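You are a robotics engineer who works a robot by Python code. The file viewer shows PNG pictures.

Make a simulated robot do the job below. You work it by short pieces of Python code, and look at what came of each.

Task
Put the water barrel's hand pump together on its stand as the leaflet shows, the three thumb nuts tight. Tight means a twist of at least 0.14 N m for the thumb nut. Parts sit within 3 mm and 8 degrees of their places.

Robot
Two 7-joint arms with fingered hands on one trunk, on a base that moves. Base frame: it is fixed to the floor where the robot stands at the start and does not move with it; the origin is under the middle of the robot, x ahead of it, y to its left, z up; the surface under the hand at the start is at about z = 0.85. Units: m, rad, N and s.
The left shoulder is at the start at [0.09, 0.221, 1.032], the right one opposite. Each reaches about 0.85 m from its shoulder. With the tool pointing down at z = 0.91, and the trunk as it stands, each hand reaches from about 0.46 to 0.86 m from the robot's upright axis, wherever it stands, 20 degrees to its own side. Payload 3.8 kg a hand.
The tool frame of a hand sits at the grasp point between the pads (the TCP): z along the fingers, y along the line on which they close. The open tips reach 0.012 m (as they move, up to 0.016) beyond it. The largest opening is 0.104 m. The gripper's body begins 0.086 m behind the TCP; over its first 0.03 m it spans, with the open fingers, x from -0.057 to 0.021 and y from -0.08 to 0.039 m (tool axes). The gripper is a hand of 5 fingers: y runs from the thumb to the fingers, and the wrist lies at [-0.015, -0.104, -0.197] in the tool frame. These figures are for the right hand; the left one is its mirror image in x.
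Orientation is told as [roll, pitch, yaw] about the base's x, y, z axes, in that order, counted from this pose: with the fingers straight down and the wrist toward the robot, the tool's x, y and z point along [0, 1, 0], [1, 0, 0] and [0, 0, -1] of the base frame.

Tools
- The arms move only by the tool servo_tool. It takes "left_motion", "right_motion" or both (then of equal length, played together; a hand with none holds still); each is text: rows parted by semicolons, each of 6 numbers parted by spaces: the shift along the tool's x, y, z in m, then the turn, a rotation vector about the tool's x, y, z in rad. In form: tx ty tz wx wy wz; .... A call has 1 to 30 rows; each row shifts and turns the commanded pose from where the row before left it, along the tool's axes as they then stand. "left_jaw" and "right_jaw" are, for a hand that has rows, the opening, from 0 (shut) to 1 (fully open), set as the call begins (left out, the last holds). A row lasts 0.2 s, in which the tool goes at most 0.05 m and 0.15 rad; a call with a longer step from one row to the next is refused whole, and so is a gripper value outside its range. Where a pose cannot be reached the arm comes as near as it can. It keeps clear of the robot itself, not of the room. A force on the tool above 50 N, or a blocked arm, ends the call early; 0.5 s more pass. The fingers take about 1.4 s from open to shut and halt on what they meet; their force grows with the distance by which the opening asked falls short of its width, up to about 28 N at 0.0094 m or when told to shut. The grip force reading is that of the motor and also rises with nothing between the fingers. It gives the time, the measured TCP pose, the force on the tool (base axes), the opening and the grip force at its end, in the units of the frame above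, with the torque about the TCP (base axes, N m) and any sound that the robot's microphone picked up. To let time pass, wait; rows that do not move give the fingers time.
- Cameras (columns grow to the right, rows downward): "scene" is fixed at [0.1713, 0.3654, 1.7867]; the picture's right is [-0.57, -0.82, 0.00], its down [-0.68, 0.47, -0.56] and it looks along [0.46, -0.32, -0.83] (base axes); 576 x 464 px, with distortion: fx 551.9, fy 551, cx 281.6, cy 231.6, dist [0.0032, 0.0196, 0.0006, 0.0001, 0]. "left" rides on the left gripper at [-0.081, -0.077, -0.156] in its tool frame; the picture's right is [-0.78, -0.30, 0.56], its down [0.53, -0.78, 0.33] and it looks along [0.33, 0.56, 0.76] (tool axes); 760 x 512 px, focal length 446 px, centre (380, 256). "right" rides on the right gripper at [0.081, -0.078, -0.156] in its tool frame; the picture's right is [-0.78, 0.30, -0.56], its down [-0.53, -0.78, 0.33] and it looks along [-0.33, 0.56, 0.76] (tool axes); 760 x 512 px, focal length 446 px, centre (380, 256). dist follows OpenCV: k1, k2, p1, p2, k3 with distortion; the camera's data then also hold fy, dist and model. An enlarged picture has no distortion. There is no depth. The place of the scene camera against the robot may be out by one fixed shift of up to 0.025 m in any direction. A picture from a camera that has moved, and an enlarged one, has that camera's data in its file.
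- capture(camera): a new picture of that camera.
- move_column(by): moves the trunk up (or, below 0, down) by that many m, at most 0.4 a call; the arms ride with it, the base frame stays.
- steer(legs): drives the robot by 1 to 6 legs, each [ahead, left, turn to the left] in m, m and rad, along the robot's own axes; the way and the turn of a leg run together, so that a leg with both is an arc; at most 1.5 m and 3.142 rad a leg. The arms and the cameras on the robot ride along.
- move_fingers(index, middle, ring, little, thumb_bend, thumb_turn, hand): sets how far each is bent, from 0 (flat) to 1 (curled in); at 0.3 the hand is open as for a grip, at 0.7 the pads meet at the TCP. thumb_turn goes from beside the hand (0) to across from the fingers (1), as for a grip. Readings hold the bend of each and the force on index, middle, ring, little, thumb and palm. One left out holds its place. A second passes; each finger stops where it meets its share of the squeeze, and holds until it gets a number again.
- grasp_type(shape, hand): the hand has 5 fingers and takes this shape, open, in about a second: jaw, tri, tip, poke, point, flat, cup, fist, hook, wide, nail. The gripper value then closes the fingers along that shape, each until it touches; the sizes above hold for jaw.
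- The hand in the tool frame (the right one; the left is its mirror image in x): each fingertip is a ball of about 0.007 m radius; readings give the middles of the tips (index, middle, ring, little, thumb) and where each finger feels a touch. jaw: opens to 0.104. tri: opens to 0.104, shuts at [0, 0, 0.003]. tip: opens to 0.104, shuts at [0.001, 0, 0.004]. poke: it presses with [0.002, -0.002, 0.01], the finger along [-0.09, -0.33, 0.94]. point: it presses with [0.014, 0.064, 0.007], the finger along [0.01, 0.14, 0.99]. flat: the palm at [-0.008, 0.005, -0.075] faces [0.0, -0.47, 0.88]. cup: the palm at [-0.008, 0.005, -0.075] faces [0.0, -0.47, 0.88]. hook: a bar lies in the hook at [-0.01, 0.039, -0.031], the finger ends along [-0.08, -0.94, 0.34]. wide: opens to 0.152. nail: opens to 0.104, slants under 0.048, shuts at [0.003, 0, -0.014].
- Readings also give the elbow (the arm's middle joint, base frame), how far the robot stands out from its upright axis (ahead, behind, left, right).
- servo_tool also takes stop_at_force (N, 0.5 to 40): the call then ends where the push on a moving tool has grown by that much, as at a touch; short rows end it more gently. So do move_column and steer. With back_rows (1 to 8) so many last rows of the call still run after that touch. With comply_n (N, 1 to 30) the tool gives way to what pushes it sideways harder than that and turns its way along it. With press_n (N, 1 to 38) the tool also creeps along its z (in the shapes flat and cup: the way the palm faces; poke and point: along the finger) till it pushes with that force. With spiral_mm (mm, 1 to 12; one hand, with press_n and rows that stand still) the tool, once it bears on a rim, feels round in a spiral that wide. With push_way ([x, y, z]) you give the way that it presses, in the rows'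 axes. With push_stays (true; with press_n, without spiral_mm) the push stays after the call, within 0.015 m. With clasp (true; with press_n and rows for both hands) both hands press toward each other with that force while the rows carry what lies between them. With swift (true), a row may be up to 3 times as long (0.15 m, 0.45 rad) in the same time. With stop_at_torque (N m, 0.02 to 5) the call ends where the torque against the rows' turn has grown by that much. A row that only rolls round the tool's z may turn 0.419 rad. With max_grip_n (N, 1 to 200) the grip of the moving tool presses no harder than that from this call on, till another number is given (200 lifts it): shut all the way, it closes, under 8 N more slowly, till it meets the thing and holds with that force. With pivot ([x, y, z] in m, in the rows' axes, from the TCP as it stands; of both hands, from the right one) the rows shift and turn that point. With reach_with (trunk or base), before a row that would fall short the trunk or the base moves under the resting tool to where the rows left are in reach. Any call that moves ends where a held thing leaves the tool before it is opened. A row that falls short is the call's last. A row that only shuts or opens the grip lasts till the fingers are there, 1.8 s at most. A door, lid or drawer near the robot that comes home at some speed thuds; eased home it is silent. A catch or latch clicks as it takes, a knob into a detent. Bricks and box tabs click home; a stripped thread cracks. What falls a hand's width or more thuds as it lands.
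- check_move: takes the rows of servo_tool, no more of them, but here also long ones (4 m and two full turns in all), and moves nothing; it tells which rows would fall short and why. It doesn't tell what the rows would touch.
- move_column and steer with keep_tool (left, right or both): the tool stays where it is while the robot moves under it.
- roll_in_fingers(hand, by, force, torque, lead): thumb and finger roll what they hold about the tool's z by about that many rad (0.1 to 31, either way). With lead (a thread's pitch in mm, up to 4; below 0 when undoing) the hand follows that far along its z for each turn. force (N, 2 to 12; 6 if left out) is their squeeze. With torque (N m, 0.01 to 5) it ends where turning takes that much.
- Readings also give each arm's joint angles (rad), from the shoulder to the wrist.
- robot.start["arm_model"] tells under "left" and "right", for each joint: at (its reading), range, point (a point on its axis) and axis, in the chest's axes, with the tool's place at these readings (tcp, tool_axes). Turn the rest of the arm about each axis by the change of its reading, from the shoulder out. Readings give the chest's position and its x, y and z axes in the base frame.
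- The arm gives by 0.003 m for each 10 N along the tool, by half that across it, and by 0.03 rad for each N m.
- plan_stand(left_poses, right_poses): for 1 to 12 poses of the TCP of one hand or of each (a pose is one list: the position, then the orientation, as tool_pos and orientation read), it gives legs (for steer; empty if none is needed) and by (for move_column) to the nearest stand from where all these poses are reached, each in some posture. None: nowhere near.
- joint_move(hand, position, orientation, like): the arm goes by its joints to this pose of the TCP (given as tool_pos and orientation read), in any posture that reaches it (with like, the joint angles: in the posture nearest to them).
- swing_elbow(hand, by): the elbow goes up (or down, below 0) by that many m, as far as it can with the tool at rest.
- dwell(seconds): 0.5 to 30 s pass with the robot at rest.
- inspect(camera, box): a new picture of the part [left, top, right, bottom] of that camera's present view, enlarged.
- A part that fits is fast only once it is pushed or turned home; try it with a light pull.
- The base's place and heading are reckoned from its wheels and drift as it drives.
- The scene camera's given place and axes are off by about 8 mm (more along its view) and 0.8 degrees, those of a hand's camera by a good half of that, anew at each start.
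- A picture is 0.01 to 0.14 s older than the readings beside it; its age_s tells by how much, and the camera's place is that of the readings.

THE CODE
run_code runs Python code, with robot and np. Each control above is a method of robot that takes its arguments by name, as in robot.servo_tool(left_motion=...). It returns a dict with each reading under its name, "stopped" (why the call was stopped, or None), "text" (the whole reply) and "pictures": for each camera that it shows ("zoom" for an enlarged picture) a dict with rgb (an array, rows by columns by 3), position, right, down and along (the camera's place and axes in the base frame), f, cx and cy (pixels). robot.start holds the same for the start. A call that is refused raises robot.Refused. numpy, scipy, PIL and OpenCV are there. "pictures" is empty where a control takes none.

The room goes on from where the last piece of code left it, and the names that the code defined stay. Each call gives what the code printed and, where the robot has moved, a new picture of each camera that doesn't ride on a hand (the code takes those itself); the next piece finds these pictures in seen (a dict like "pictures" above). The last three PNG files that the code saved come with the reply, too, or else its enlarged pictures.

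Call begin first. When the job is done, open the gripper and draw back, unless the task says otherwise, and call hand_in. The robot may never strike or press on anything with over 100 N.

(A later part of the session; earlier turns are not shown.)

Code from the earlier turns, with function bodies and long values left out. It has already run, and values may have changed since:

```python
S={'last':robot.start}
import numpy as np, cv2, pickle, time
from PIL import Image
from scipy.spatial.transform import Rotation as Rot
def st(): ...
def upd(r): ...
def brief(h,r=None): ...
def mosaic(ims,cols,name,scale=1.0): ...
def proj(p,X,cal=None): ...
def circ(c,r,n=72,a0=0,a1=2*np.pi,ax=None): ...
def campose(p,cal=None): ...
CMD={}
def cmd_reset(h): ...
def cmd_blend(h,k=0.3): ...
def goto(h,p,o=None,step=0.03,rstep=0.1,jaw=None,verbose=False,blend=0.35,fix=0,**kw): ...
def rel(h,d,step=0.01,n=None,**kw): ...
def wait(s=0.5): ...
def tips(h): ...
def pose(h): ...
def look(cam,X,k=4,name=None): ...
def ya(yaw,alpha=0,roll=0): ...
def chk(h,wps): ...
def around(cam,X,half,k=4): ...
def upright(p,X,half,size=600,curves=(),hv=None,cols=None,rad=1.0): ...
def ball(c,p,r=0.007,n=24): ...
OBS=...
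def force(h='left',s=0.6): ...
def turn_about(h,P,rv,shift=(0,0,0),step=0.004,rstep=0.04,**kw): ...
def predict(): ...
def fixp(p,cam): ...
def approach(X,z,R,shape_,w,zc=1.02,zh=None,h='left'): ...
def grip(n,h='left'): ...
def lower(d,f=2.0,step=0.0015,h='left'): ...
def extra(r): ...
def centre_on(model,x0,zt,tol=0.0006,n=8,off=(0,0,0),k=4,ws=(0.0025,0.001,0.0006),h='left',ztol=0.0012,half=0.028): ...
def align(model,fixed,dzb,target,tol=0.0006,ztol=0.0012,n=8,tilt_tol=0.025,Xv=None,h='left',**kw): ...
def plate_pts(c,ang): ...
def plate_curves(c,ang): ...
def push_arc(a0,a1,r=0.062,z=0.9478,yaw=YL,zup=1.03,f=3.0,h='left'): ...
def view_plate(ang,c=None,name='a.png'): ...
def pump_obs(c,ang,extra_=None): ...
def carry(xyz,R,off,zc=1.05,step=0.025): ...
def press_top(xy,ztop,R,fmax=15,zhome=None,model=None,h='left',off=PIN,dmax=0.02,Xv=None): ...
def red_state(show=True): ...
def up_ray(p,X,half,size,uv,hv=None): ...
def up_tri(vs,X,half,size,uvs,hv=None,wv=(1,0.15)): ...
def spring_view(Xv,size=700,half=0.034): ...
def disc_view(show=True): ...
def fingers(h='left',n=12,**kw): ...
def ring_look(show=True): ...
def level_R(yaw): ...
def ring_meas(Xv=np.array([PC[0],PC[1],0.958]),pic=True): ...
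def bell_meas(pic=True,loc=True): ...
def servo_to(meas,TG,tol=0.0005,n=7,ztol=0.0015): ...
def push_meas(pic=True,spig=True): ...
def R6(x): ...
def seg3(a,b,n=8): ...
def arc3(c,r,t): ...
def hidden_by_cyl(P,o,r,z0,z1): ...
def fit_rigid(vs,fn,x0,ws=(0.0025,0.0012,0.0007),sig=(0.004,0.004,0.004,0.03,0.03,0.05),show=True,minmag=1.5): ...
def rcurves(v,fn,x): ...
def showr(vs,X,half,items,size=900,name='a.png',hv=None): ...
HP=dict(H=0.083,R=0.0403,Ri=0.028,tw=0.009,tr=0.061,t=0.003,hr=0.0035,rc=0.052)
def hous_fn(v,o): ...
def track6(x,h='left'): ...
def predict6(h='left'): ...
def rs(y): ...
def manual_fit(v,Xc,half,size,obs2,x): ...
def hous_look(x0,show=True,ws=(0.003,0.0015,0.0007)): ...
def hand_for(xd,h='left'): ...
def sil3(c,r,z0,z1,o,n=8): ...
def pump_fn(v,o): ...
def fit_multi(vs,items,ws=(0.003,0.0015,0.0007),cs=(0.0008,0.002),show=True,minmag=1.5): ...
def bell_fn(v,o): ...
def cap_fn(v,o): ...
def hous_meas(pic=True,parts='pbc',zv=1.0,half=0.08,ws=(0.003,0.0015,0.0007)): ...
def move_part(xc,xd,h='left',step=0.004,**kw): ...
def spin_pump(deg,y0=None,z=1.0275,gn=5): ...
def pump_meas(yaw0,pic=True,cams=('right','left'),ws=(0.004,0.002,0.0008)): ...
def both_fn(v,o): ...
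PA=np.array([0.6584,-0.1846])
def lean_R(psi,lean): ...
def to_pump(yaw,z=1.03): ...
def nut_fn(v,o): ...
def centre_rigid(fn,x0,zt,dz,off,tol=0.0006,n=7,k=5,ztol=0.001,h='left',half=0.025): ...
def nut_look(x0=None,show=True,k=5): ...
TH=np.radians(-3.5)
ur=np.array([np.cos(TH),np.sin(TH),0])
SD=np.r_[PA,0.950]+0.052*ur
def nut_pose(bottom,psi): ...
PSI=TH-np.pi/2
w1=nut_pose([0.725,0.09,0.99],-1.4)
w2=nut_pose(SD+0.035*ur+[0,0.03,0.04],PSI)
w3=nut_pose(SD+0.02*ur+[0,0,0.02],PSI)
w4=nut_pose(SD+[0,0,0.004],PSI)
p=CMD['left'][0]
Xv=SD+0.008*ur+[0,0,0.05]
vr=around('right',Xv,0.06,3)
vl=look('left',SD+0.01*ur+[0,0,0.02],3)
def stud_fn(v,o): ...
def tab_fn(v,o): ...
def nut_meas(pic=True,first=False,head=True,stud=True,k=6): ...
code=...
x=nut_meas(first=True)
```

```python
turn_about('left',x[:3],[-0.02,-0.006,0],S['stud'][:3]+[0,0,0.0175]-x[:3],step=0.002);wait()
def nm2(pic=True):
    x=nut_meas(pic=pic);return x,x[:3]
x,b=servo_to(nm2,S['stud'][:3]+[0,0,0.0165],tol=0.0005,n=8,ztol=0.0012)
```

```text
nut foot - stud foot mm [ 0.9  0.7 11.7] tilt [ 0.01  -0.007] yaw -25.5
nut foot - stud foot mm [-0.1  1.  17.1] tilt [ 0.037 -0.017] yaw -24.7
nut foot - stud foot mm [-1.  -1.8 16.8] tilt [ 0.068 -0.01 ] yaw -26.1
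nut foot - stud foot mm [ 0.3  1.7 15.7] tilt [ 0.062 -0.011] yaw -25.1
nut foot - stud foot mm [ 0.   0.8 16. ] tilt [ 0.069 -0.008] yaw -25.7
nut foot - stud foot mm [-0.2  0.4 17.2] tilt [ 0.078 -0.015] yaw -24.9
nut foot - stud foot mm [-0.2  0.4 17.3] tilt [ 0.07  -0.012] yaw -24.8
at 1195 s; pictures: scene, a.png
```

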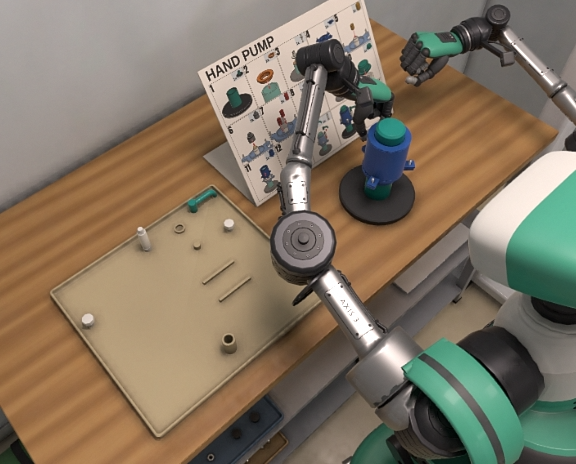

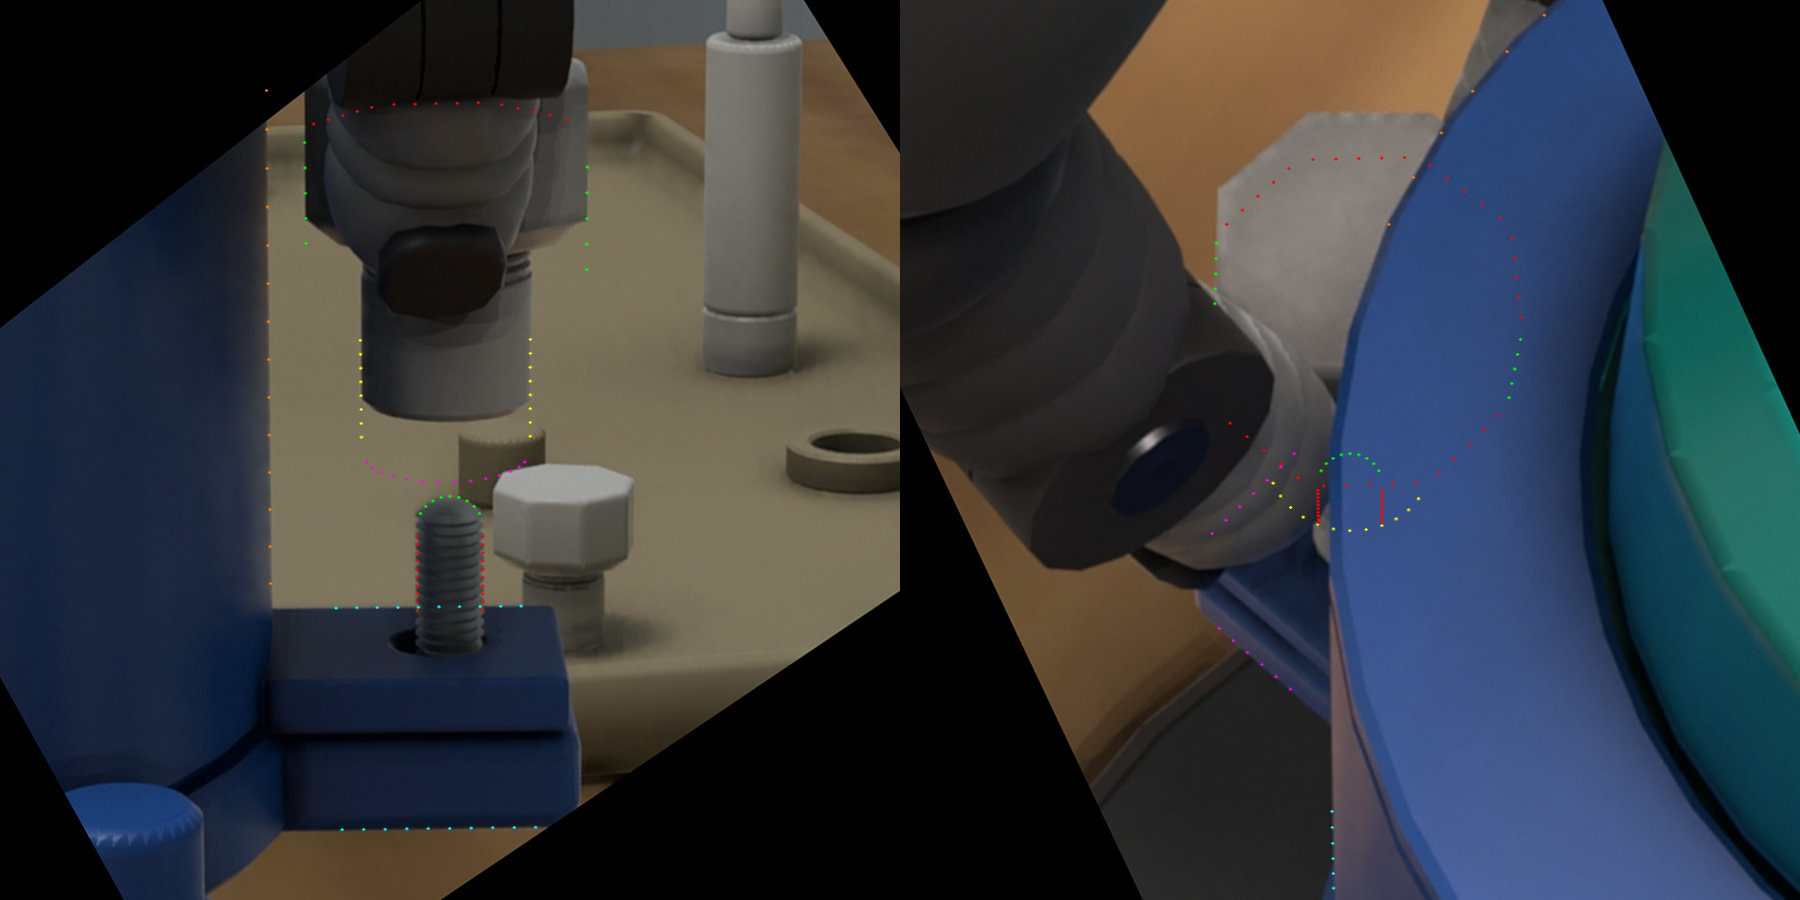

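```python
code=open('lib18.py').read().replace("""                        if len(P)==0: continue
""","""                        if len(P)==0: continue
                        if VIS is not None and nm not in ('wall','top'):
                            k=VIS(v,x[:3]+P@R.T);P=P[k];T=T[k]
                            if len(P)==0: continue
""").replace("CP=dict(zmax=1.0)","""CP=dict(zmax=1.0)
def vis_pump(v,P):
    o=campose(v)[0];c=S['tab'][:3];k=~hidden_by_cyl(P-c,o-c,0.0412,0.0,0.0838)
    p,R=pose('left');T=np.array(st()['left_fingertips']);B=[]
    for t in np.linspace(0,1,5): B+=[np.r_[T[0]+t*np.array([0,0.012,-0.014]),0.0085+0.001*t],np.r_[T[4]+t*np.array([0,-0.016,-0.02]),0.0085+0.002*t]]
    B+=[np.r_[T[0]+[0,0.004,0.004],0.0062],np.r_[T[4]+[0,-0.004,0.004],0.0062]]
    d=o-P;L=np.linalg.norm(d,axis=1);d=d/L[:,None]
    for b in B:
        w=p+R@b[:3]-P;s=(w*d).sum(1);k&=~((s>0)&(np.linalg.norm(w-d*s[:,None],axis=1)<b[3]))
    return k
""")
open('lib18.py','w').write(code);exec(code);VIS=vis_pump;CP['zmax']=0.005
x=x.copy();x[2]+=0.0045;x[3]=0.01;track6(x)
print(chk('left',[nut_pose(x[:3],PSI-0.17)]))
turn_about('left',x[:3],[0,0,-0.17],rstep=0.04,stop_at_force=2);wait();print(np.round(st()['left_joint angles'],2),force())
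x=nut_meas()
```

```text
every row is in reach
[ 2.08  0.06 -1.38  0.75  2.2  -1.61 -0.94] [ 0.41 -0.42 -0.28]
nut foot - stud foot mm [-0.4 -1.  23.1] tilt [0.028 0.011] yaw -36.5
at 1198 s; pictures: scene, a.png
```

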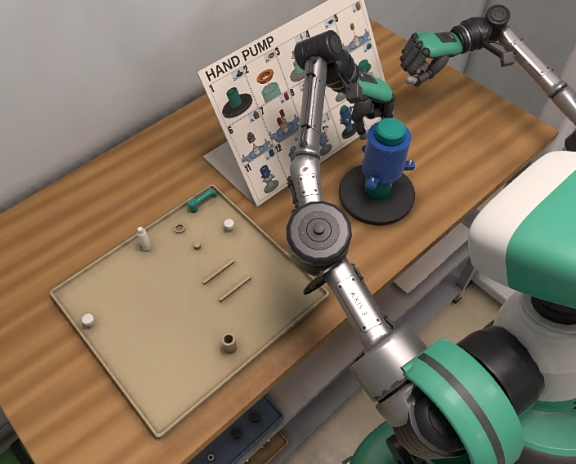

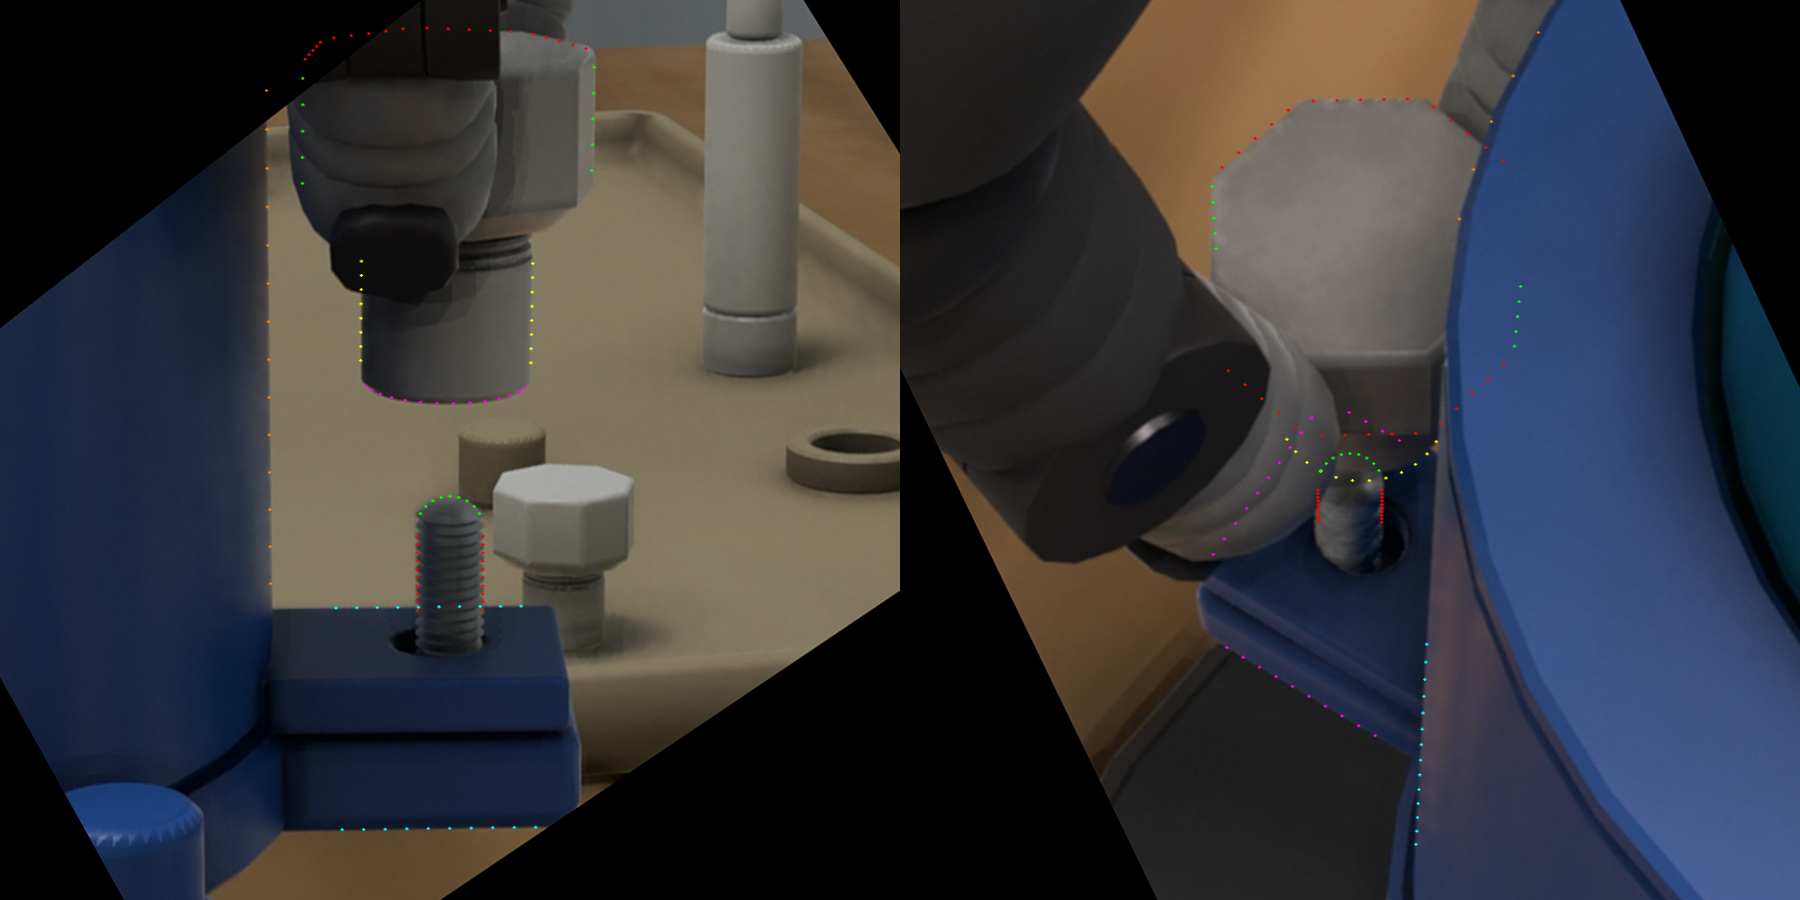

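```python
def nut_meas(pic=True,first=False,stud=True,k=6,st_=0.008,ws=(0.003,0.0015,0.0006)):
    Xv=S['stud'][:3]+[0,0,0.018];vr=look('right',Xv,k);vl=look('left',Xv,4);vl['dv']=np.zeros(6);vr['dv']=S['dvr'].copy()
    t=1e-5
    it=[(nut_fn,predict6(),(0.002,0.002,0.0015,st_,st_,0.05)),(tab_fn,S['tab'],(0.001,0.001,0.0003,0.003,0.003,0.03) if first else (t,t,t,t,t,t))]
    if stud: it.append((stud_fn,S['stud'],(0.002,0.002,0.0005,t,t,t) if first else (t,t,t,t,t,t)))
    xs=fit_multi([vr,vl],it,show=first,ws=ws,cs=(0.0008,0.002));S['dvr']=vr['dv'].copy();S['v']=[vr,vl]
    if first: S['tab']=xs[1];S['stud']=xs[2]
    x=xs[0];print('nut foot - stud foot mm',np.round((x[:3]-S['stud'][:3])*1000,1),'tilt',np.round(x[3:5],3),'yaw %.1f'%np.degrees(x[5]))
    old=S['h6'];track6(x);S['h6']=(0.5*(old[0]+S['h6'][0]),S['h6'][1])
    if pic: showr([vr,vl],Xv,0.032,[(i[0],y) for i,y in zip(it,xs)],900)
    return x
turn_about('left',x[:3],[-0.015,-0.008,0],S['stud'][:3]+[0,0,0.0172]-x[:3],step=0.002);wait()
x,b=servo_to(nm2,S['stud'][:3]+[0,0,0.0168],tol=0.0005,n=8,ztol=0.0013)
```

```text
nut foot - stud foot mm [-0.3 -0.2 16.6] tilt [ 0.011 -0.001] yaw -37.0
nut foot - stud foot mm [-0.3 -0.2 16.6] tilt [ 0.011 -0.002] yaw -36.9
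at 1200 s; pictures: scene, a.png
```

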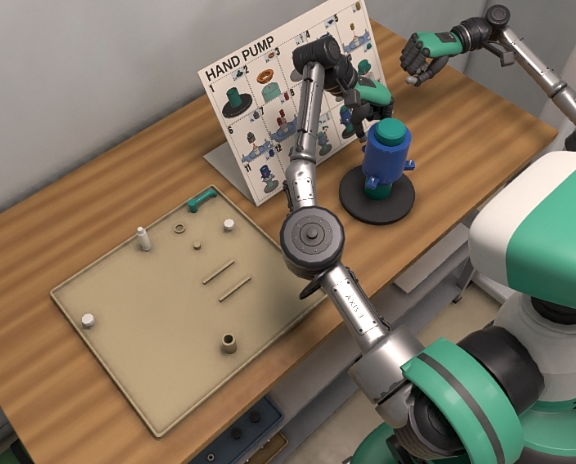

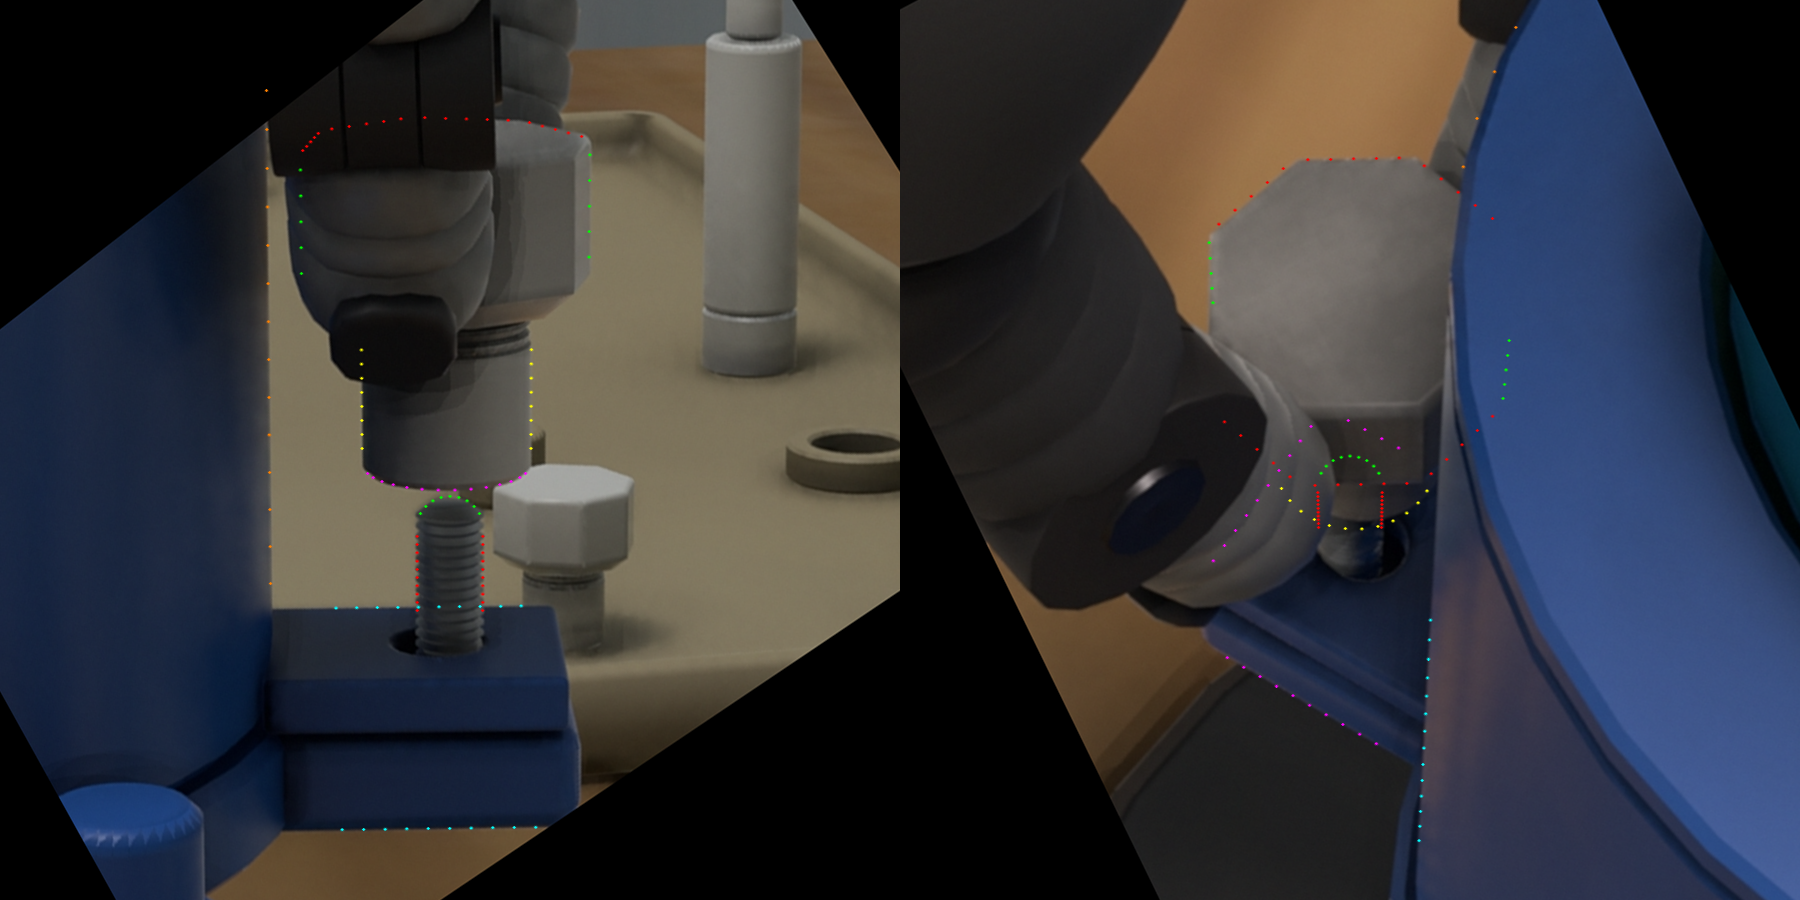

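```python
r=rel('left',[0.0002,0.0001,-0.009],step=0.001,stop_at_force=1.5);print(r['stopped'],force(),brief('left'))
x=nut_meas(stud=False)
```

```text
stopped in row 7 (left hand): the force on the tool changed by as much as was asked; the commanded pose now lies on the row's line, as far along as the tool got [0.17 0.23 1.4 ] left pos [ 0.7086 -0.1931  0.9867] rpy [-0.107 -0.02  -1.8  ] F [0.2, 0.3, 0.8] T [0.02, 0.01, -0.01] w 0.0125 grip 5.3 ff [5.8, 0.0, 0.0, 0.0, 6.0, 0.1] stop=None
nut foot - stud foot mm [-0.2  2.4 13. ] tilt [ 0.011 -0.001] yaw -38.4
at 1202 s; pictures: scene, a.png
```

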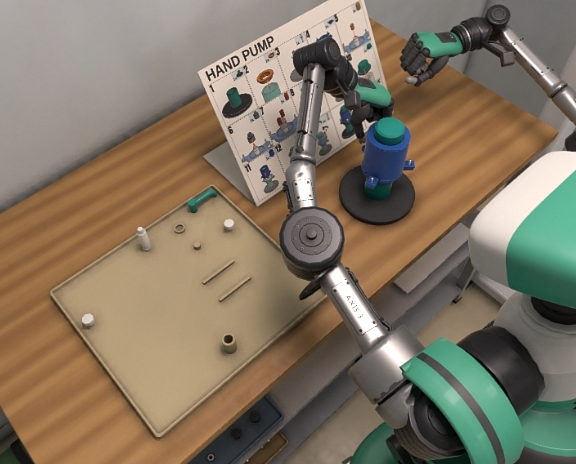

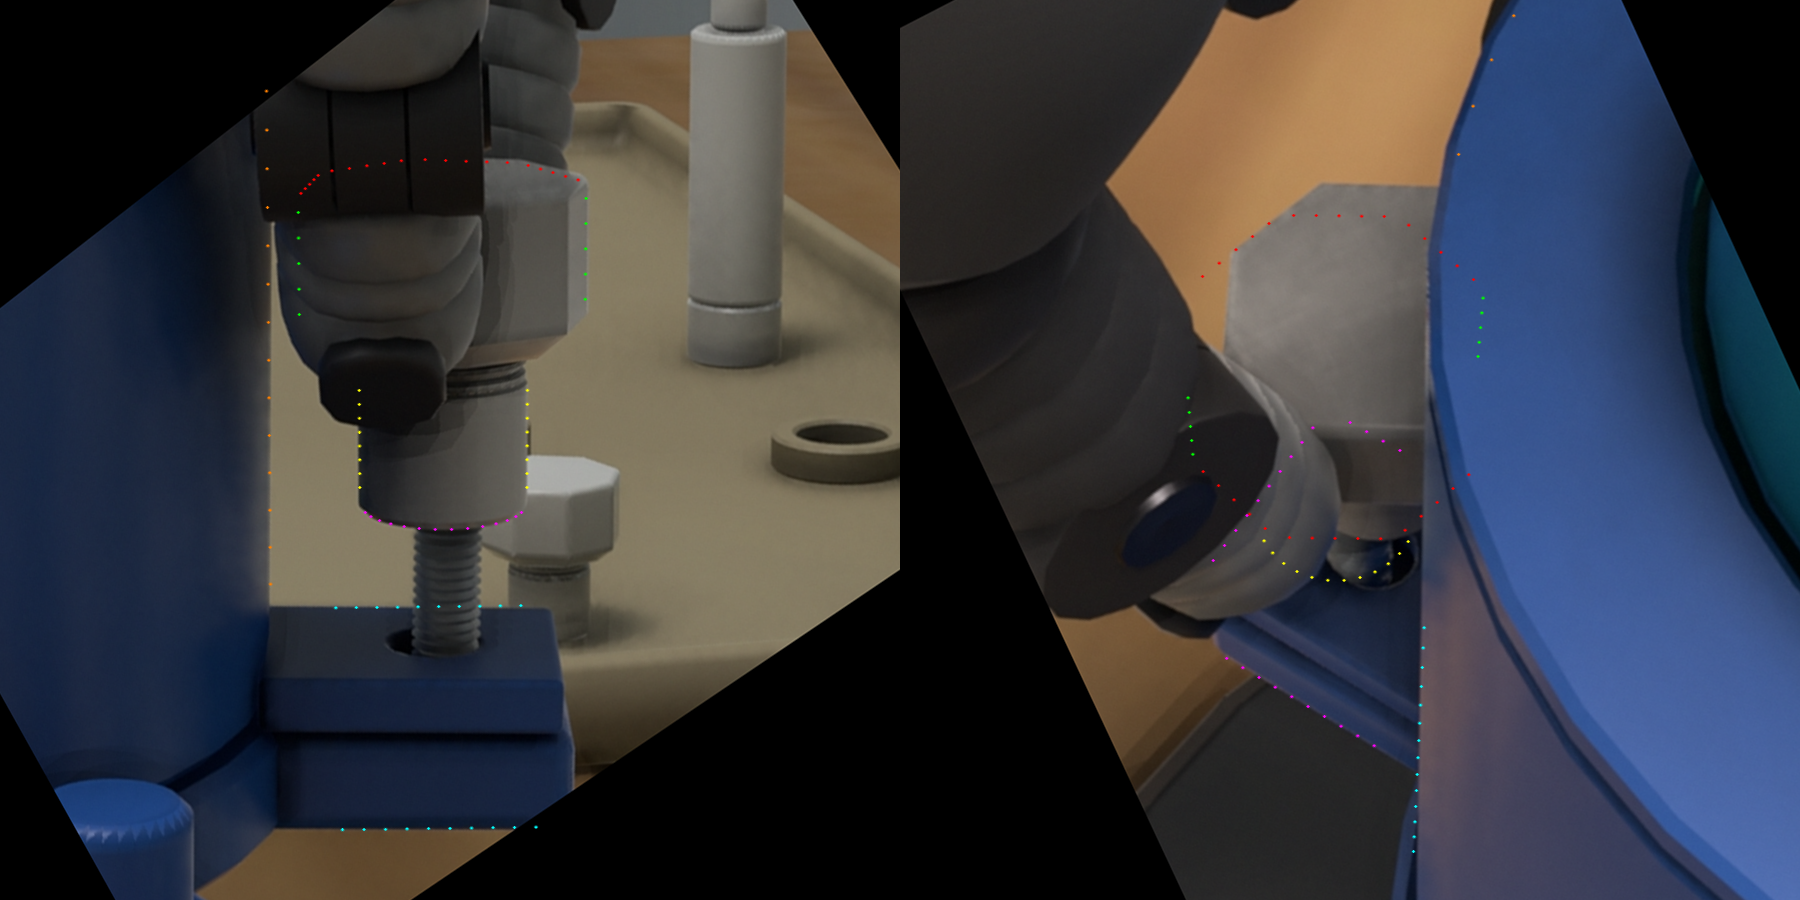

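```python
def nut_h(z0=None,pic=True,name='a.png'):
    """height of the nut's foot over the tab, from the right camera alone"""
    global VIS
    Xv=S['stud'][:3]+[0,0,0.016];vr=look('right',Xv,6);vr['dv']=S['dvr'].copy();t=1e-5
    V0=VIS;VIS=None
    tab=fit_multi([vr],[(tab_fn,S['tab'],(t,t,t,t,t,0.03))],show=False,ws=(0.002,0.0008))[0];S['tab']=tab;S['dvr']=vr['dv'].copy()
    c=tab[:3]+R6(tab)@np.r_[S.get('srel',[0.053,0]),0];S['stud'][:2]=c[:2]
    im=upright(vr,c+[0,0,0.016],0.028,800);VIS=V0
    # scan the foot's near edge along the axis, beside the stud
    o=campose(vr)[0];d=(o-c)[:2];d=np.r_[d/np.linalg.norm(d),0];u=np.array([-d[1],d[0],0]);zs=np.arange(0.0025,0.019,0.00005)
    g=cv2.GaussianBlur(vr['rgb'].astype(np.float32),(0,0),1.0);prof=[]
    for a in np.linspace(-0.9,0.9,13):
        P=c+0.0058*(np.cos(a)*d+np.sin(a)*u)+zs[:,None]*[0,0,1.];uv=proj(vr,P).astype(np.float32);I=cv2.remap(g,uv[None,:,0],uv[None,:,1],cv2.INTER_CUBIC)[0]
        prof.append(np.linalg.norm(np.gradient(I,axis=0),axis=1))
    pr=np.median(prof,0)
    if z0 is not None: pr=pr*(np.abs(zs-z0)<0.003)
    z=zs[pr.argmax()];S['nz']=z;S['vr']=vr
    if pic: Image.fromarray(upright(vr,c+[0,0,0.016],0.028,800,[circ(c+[0,0,z],0.0058,30)]+rcurves(vr,tab_fn,tab))).save(name)
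    print('nut foot %.2f mm over the plate, pump yaw %.1f'%(z*1000,np.degrees(tab[5])));return z
S['srel']=(R6(S['tab']).T@(S['stud'][:3]-S['tab'][:3]))[:2];print(S['srel'])
nut_h(0.013,name='b.png')
p,R=pose('left');Pn=CMD['left'][0]+R@np.array([0,-0.001,0.004])
turn_about('left',Pn,[0,0,0.15],rstep=0.03);print(force());nut_h(0.013,name='c.png')
def roll(by,**kw):
    r=upd(robot.roll_in_fingers(hand='left',by=by,**kw));cmd_reset('left');print(r['text'].split('time_s')[0].strip()[:500]);extra(r);print(brief('left'),np.round(np.array(r['left_fingertips'])[[0,4]]*1000,1).tolist(),'t',r['time_s']);return r
r=roll(3.0,force=5,lead=0.8,torque=0.05);nut_h(0.0125)
```

```text
[0.0532 0.    ]
nut foot 14.10 mm over the plate, pump yaw -3.8
[0.07 0.47 0.65]
nut foot 13.05 mm over the plate, pump yaw -4.1

  >> fingers rolled : 2.95
  >> strokes : 6
left pos [ 0.708  -0.1945  0.9843] rpy [-0.113 -0.017 -1.657] F [0.9, 0.5, -0.2] T [0.0, 0.03, 0.0] w 0.0217 grip 0.1 ff [0.1, 0.0, 0.1, 0.0, 0.1, 0.0] stop=None [[-0.1, 19.3, 4.1], [0.8, -21.4, 2.9]] t 1216.7
nut foot 15.35 mm over the plate, pump yaw -4.8
at 1217 s; pictures: scene, b.png, c.png, a.png
```

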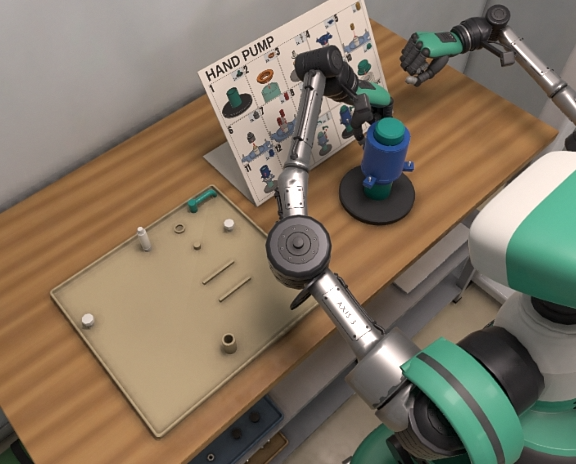

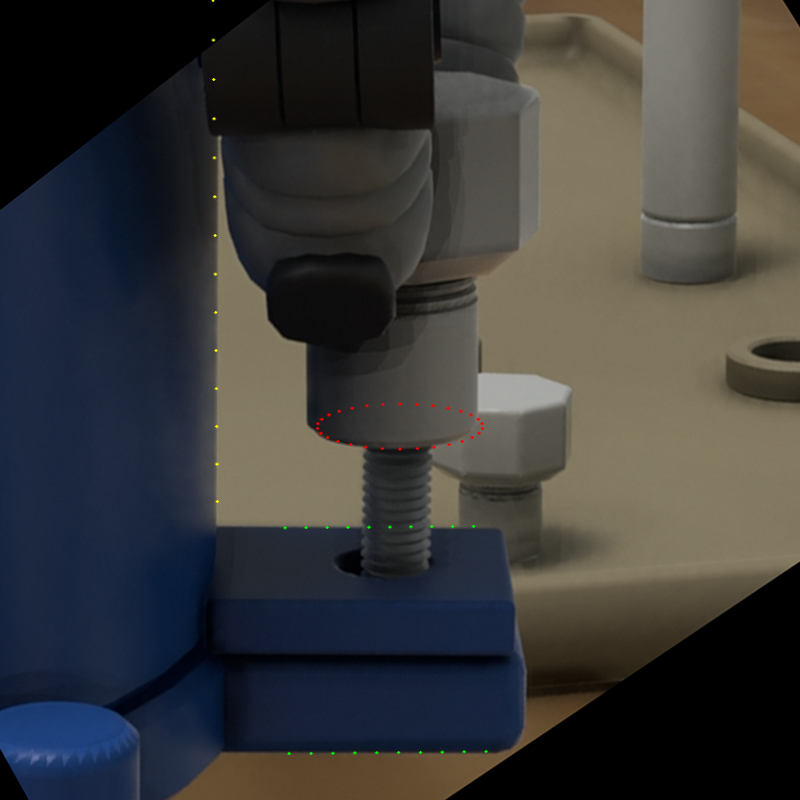

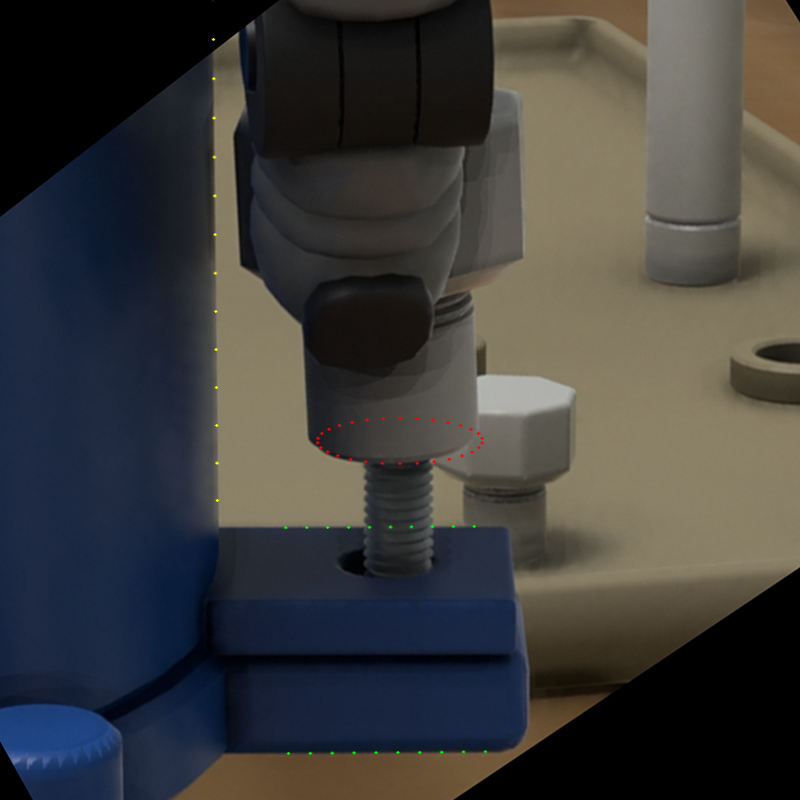

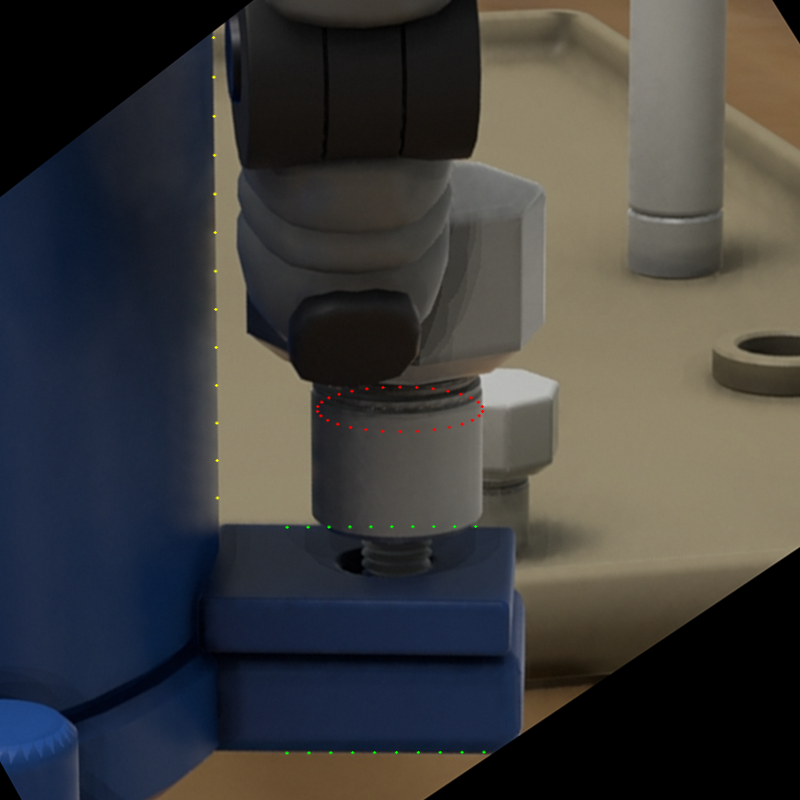

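```python
z=nut_h(0.008,pic=False)
def pinch_err(pic=True):
    """where the open tips are against the nut's head, seen in both cameras"""
    vr=S['vr'];c=np.r_[S['stud'][:2],0.950+S['nz']];T=tips('left');Xv=c+[0,0,0.018]
    vl=look('left',Xv,4);vl['dv']=np.zeros(6)
    if pic: mosaic([upright(vr,Xv,0.03,800,[ball(T[i],vr) for i in (0,4)]+[circ(c,0.006,30),circ(c+[0,0,0.0235],0.0098,30)]),upright(vl,Xv,0.03,800,[ball(T[i],vl) for i in (0,4)]+[circ(c,0.006,30),circ(c+[0,0,0.0235],0.0098,30)])],2,'a.png')
    e=c+[0,0,0.0187]-(T[0]+T[4])/2;print('head - pinch mm',np.round(e*1000,1));return e
e=pinch_err(False)
rel('left',[0.002,0,e[2]-0.0005],step=0.002);wait();nut_h(0.008,pic=False);e=pinch_err()
```

```text
nut foot 7.75 mm over the plate, pump yaw -5.2
head - pinch mm [ 1.5 -0.7 -4.3]
nut foot 7.75 mm over the plate, pump yaw -5.5
head - pinch mm [-0.2 -0.4 -0.7]
at 1218 s; pictures: scene, a.png
```

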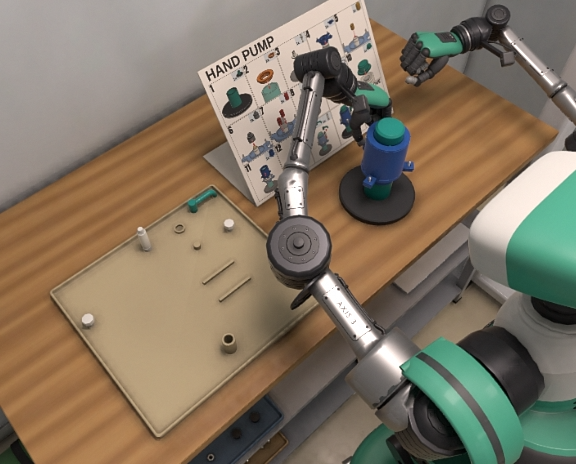

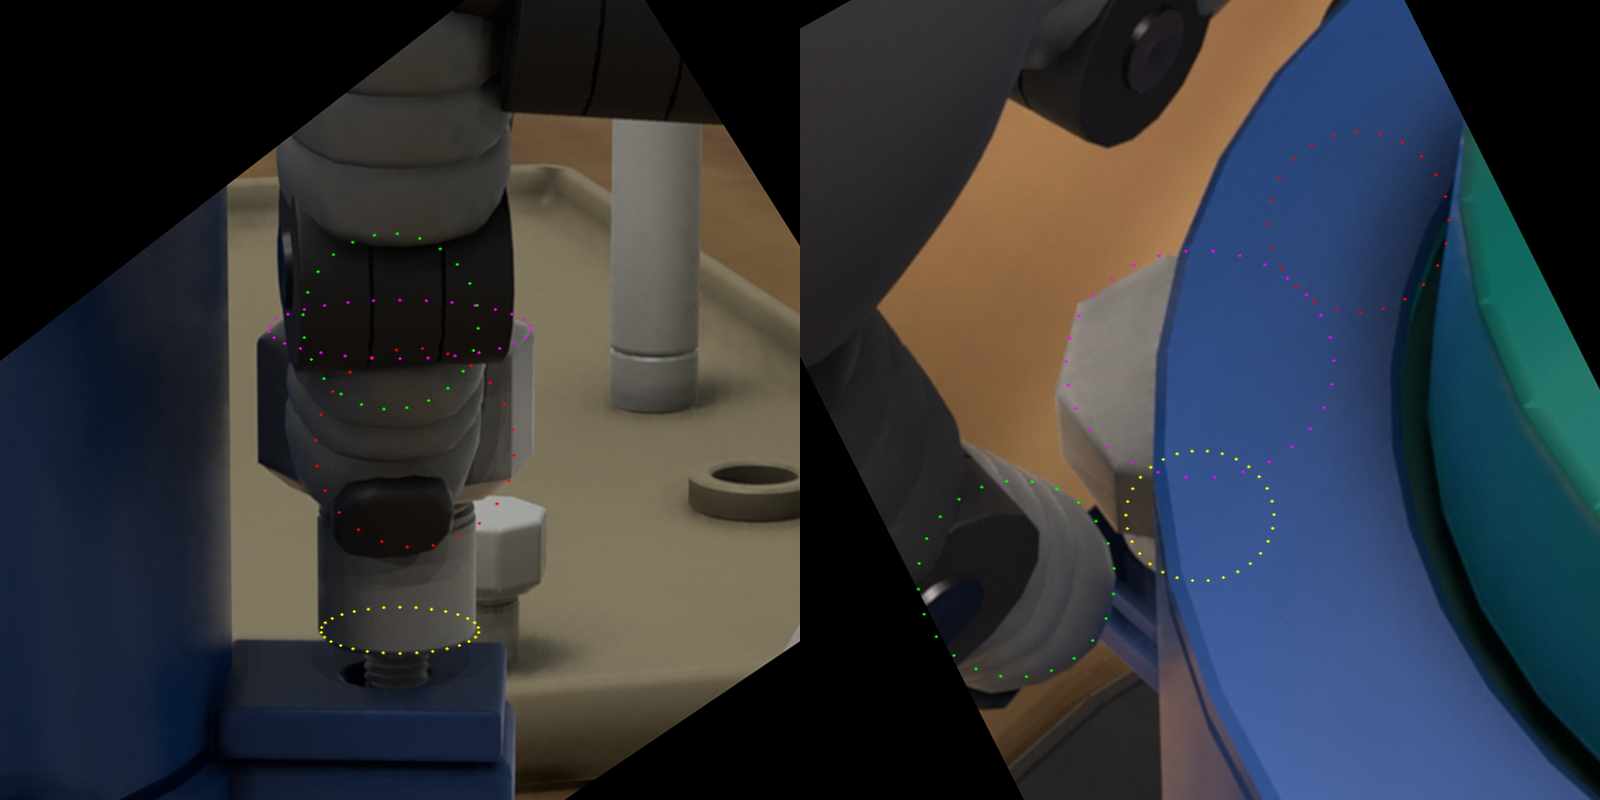

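```python
r=roll(6.28,force=5,lead=0.8,torque=0.05);nut_h(0.007,pic=False);e=pinch_err()
```

```text
>> fingers rolled : 6.248
  >> strokes : 12
left pos [ 0.7108 -0.1929  0.9808] rpy [-0.111 -0.016 -1.654] F [0.2, -1.0, 0.0] T [-0.02, 0.02, 0.01] w 0.0265 grip 0.0 ff [0.0, 0.1, 0.0, 0.0, 0.0, 0.0] stop=None [[0.2, 19.2, 3.9], [-0.8, -20.9, 3.3]] t 1245.4
nut foot 6.90 mm over the plate, pump yaw -4.9
head - pinch mm [-0.6 -1.8 -1.6]
at 1245 s; pictures: scene, a.png
```

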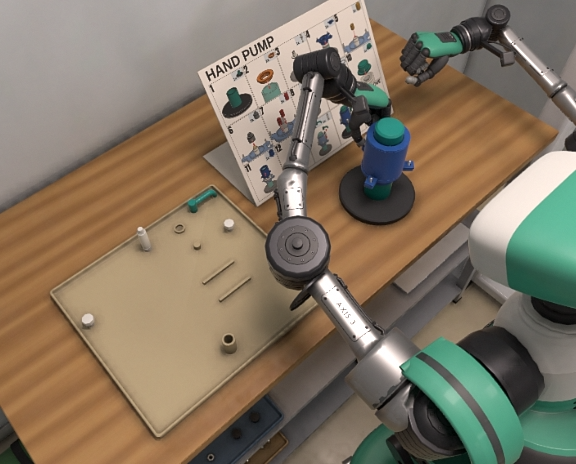

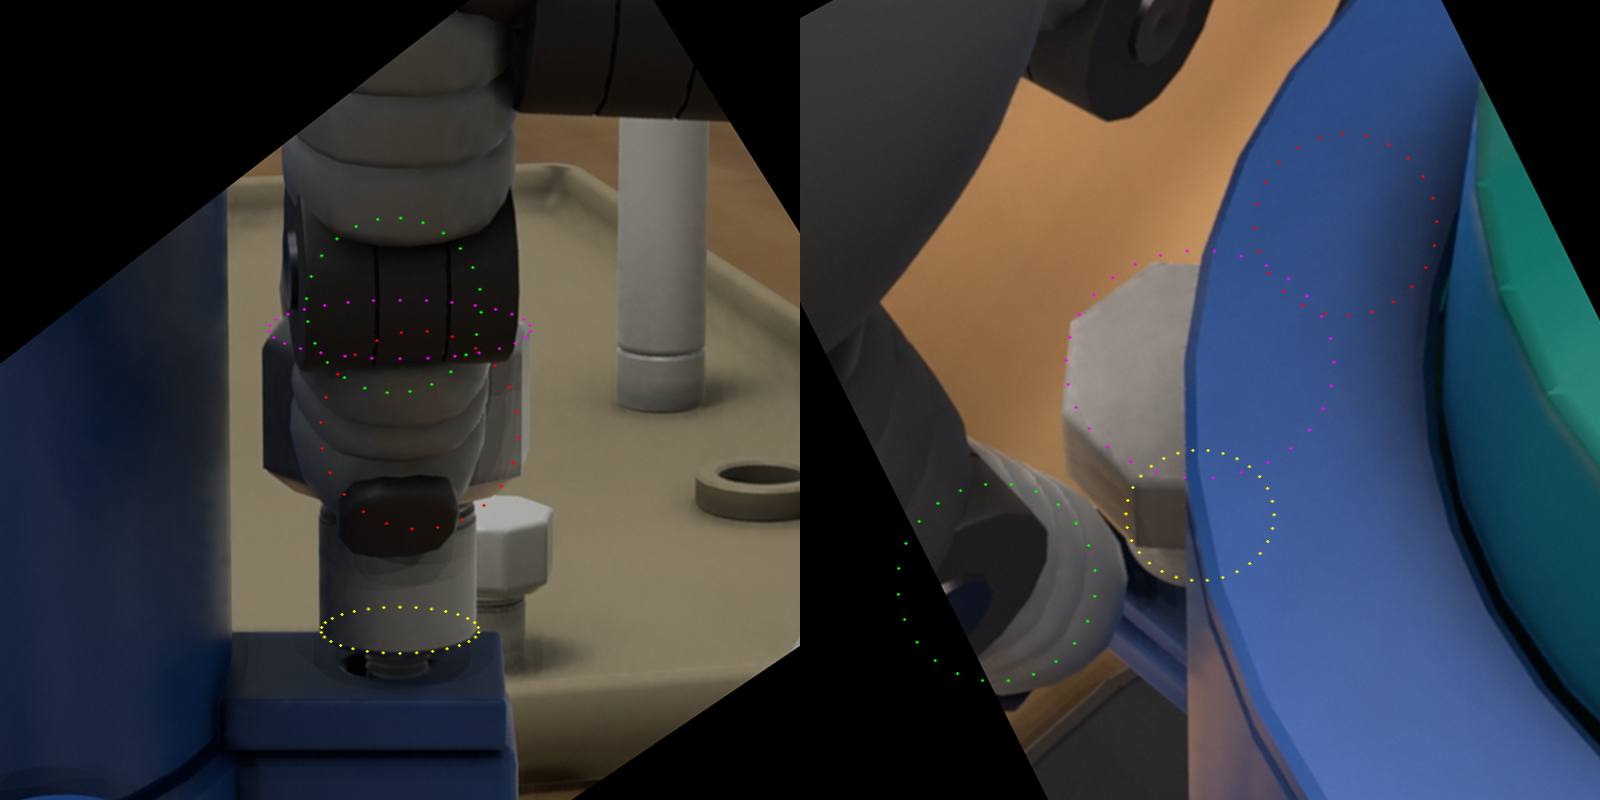

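```python
r=roll(15,force=5,lead=0.8,torque=0.05);nut_h(0.0052,pic=False);e=pinch_err()
```

```text
>> fingers rolled : 14.957
  >> strokes : 23
left pos [ 0.7103 -0.1938  0.9782] rpy [-0.111 -0.016 -1.654] F [-0.2, -0.8, 0.3] T [-0.02, -0.01, 0.01] w 0.0262 grip 0.0 ff [0.0, 0.0, 0.0, 0.1, 0.1, 0.1] stop=None [[-1.1, 17.6, 3.4], [0.1, -21.6, 2.1]] t 1293.4
nut foot 4.90 mm over the plate, pump yaw -4.6
head - pinch mm [-0.1 -1.8 -1.9]
at 1293 s; pictures: scene, a.png
```

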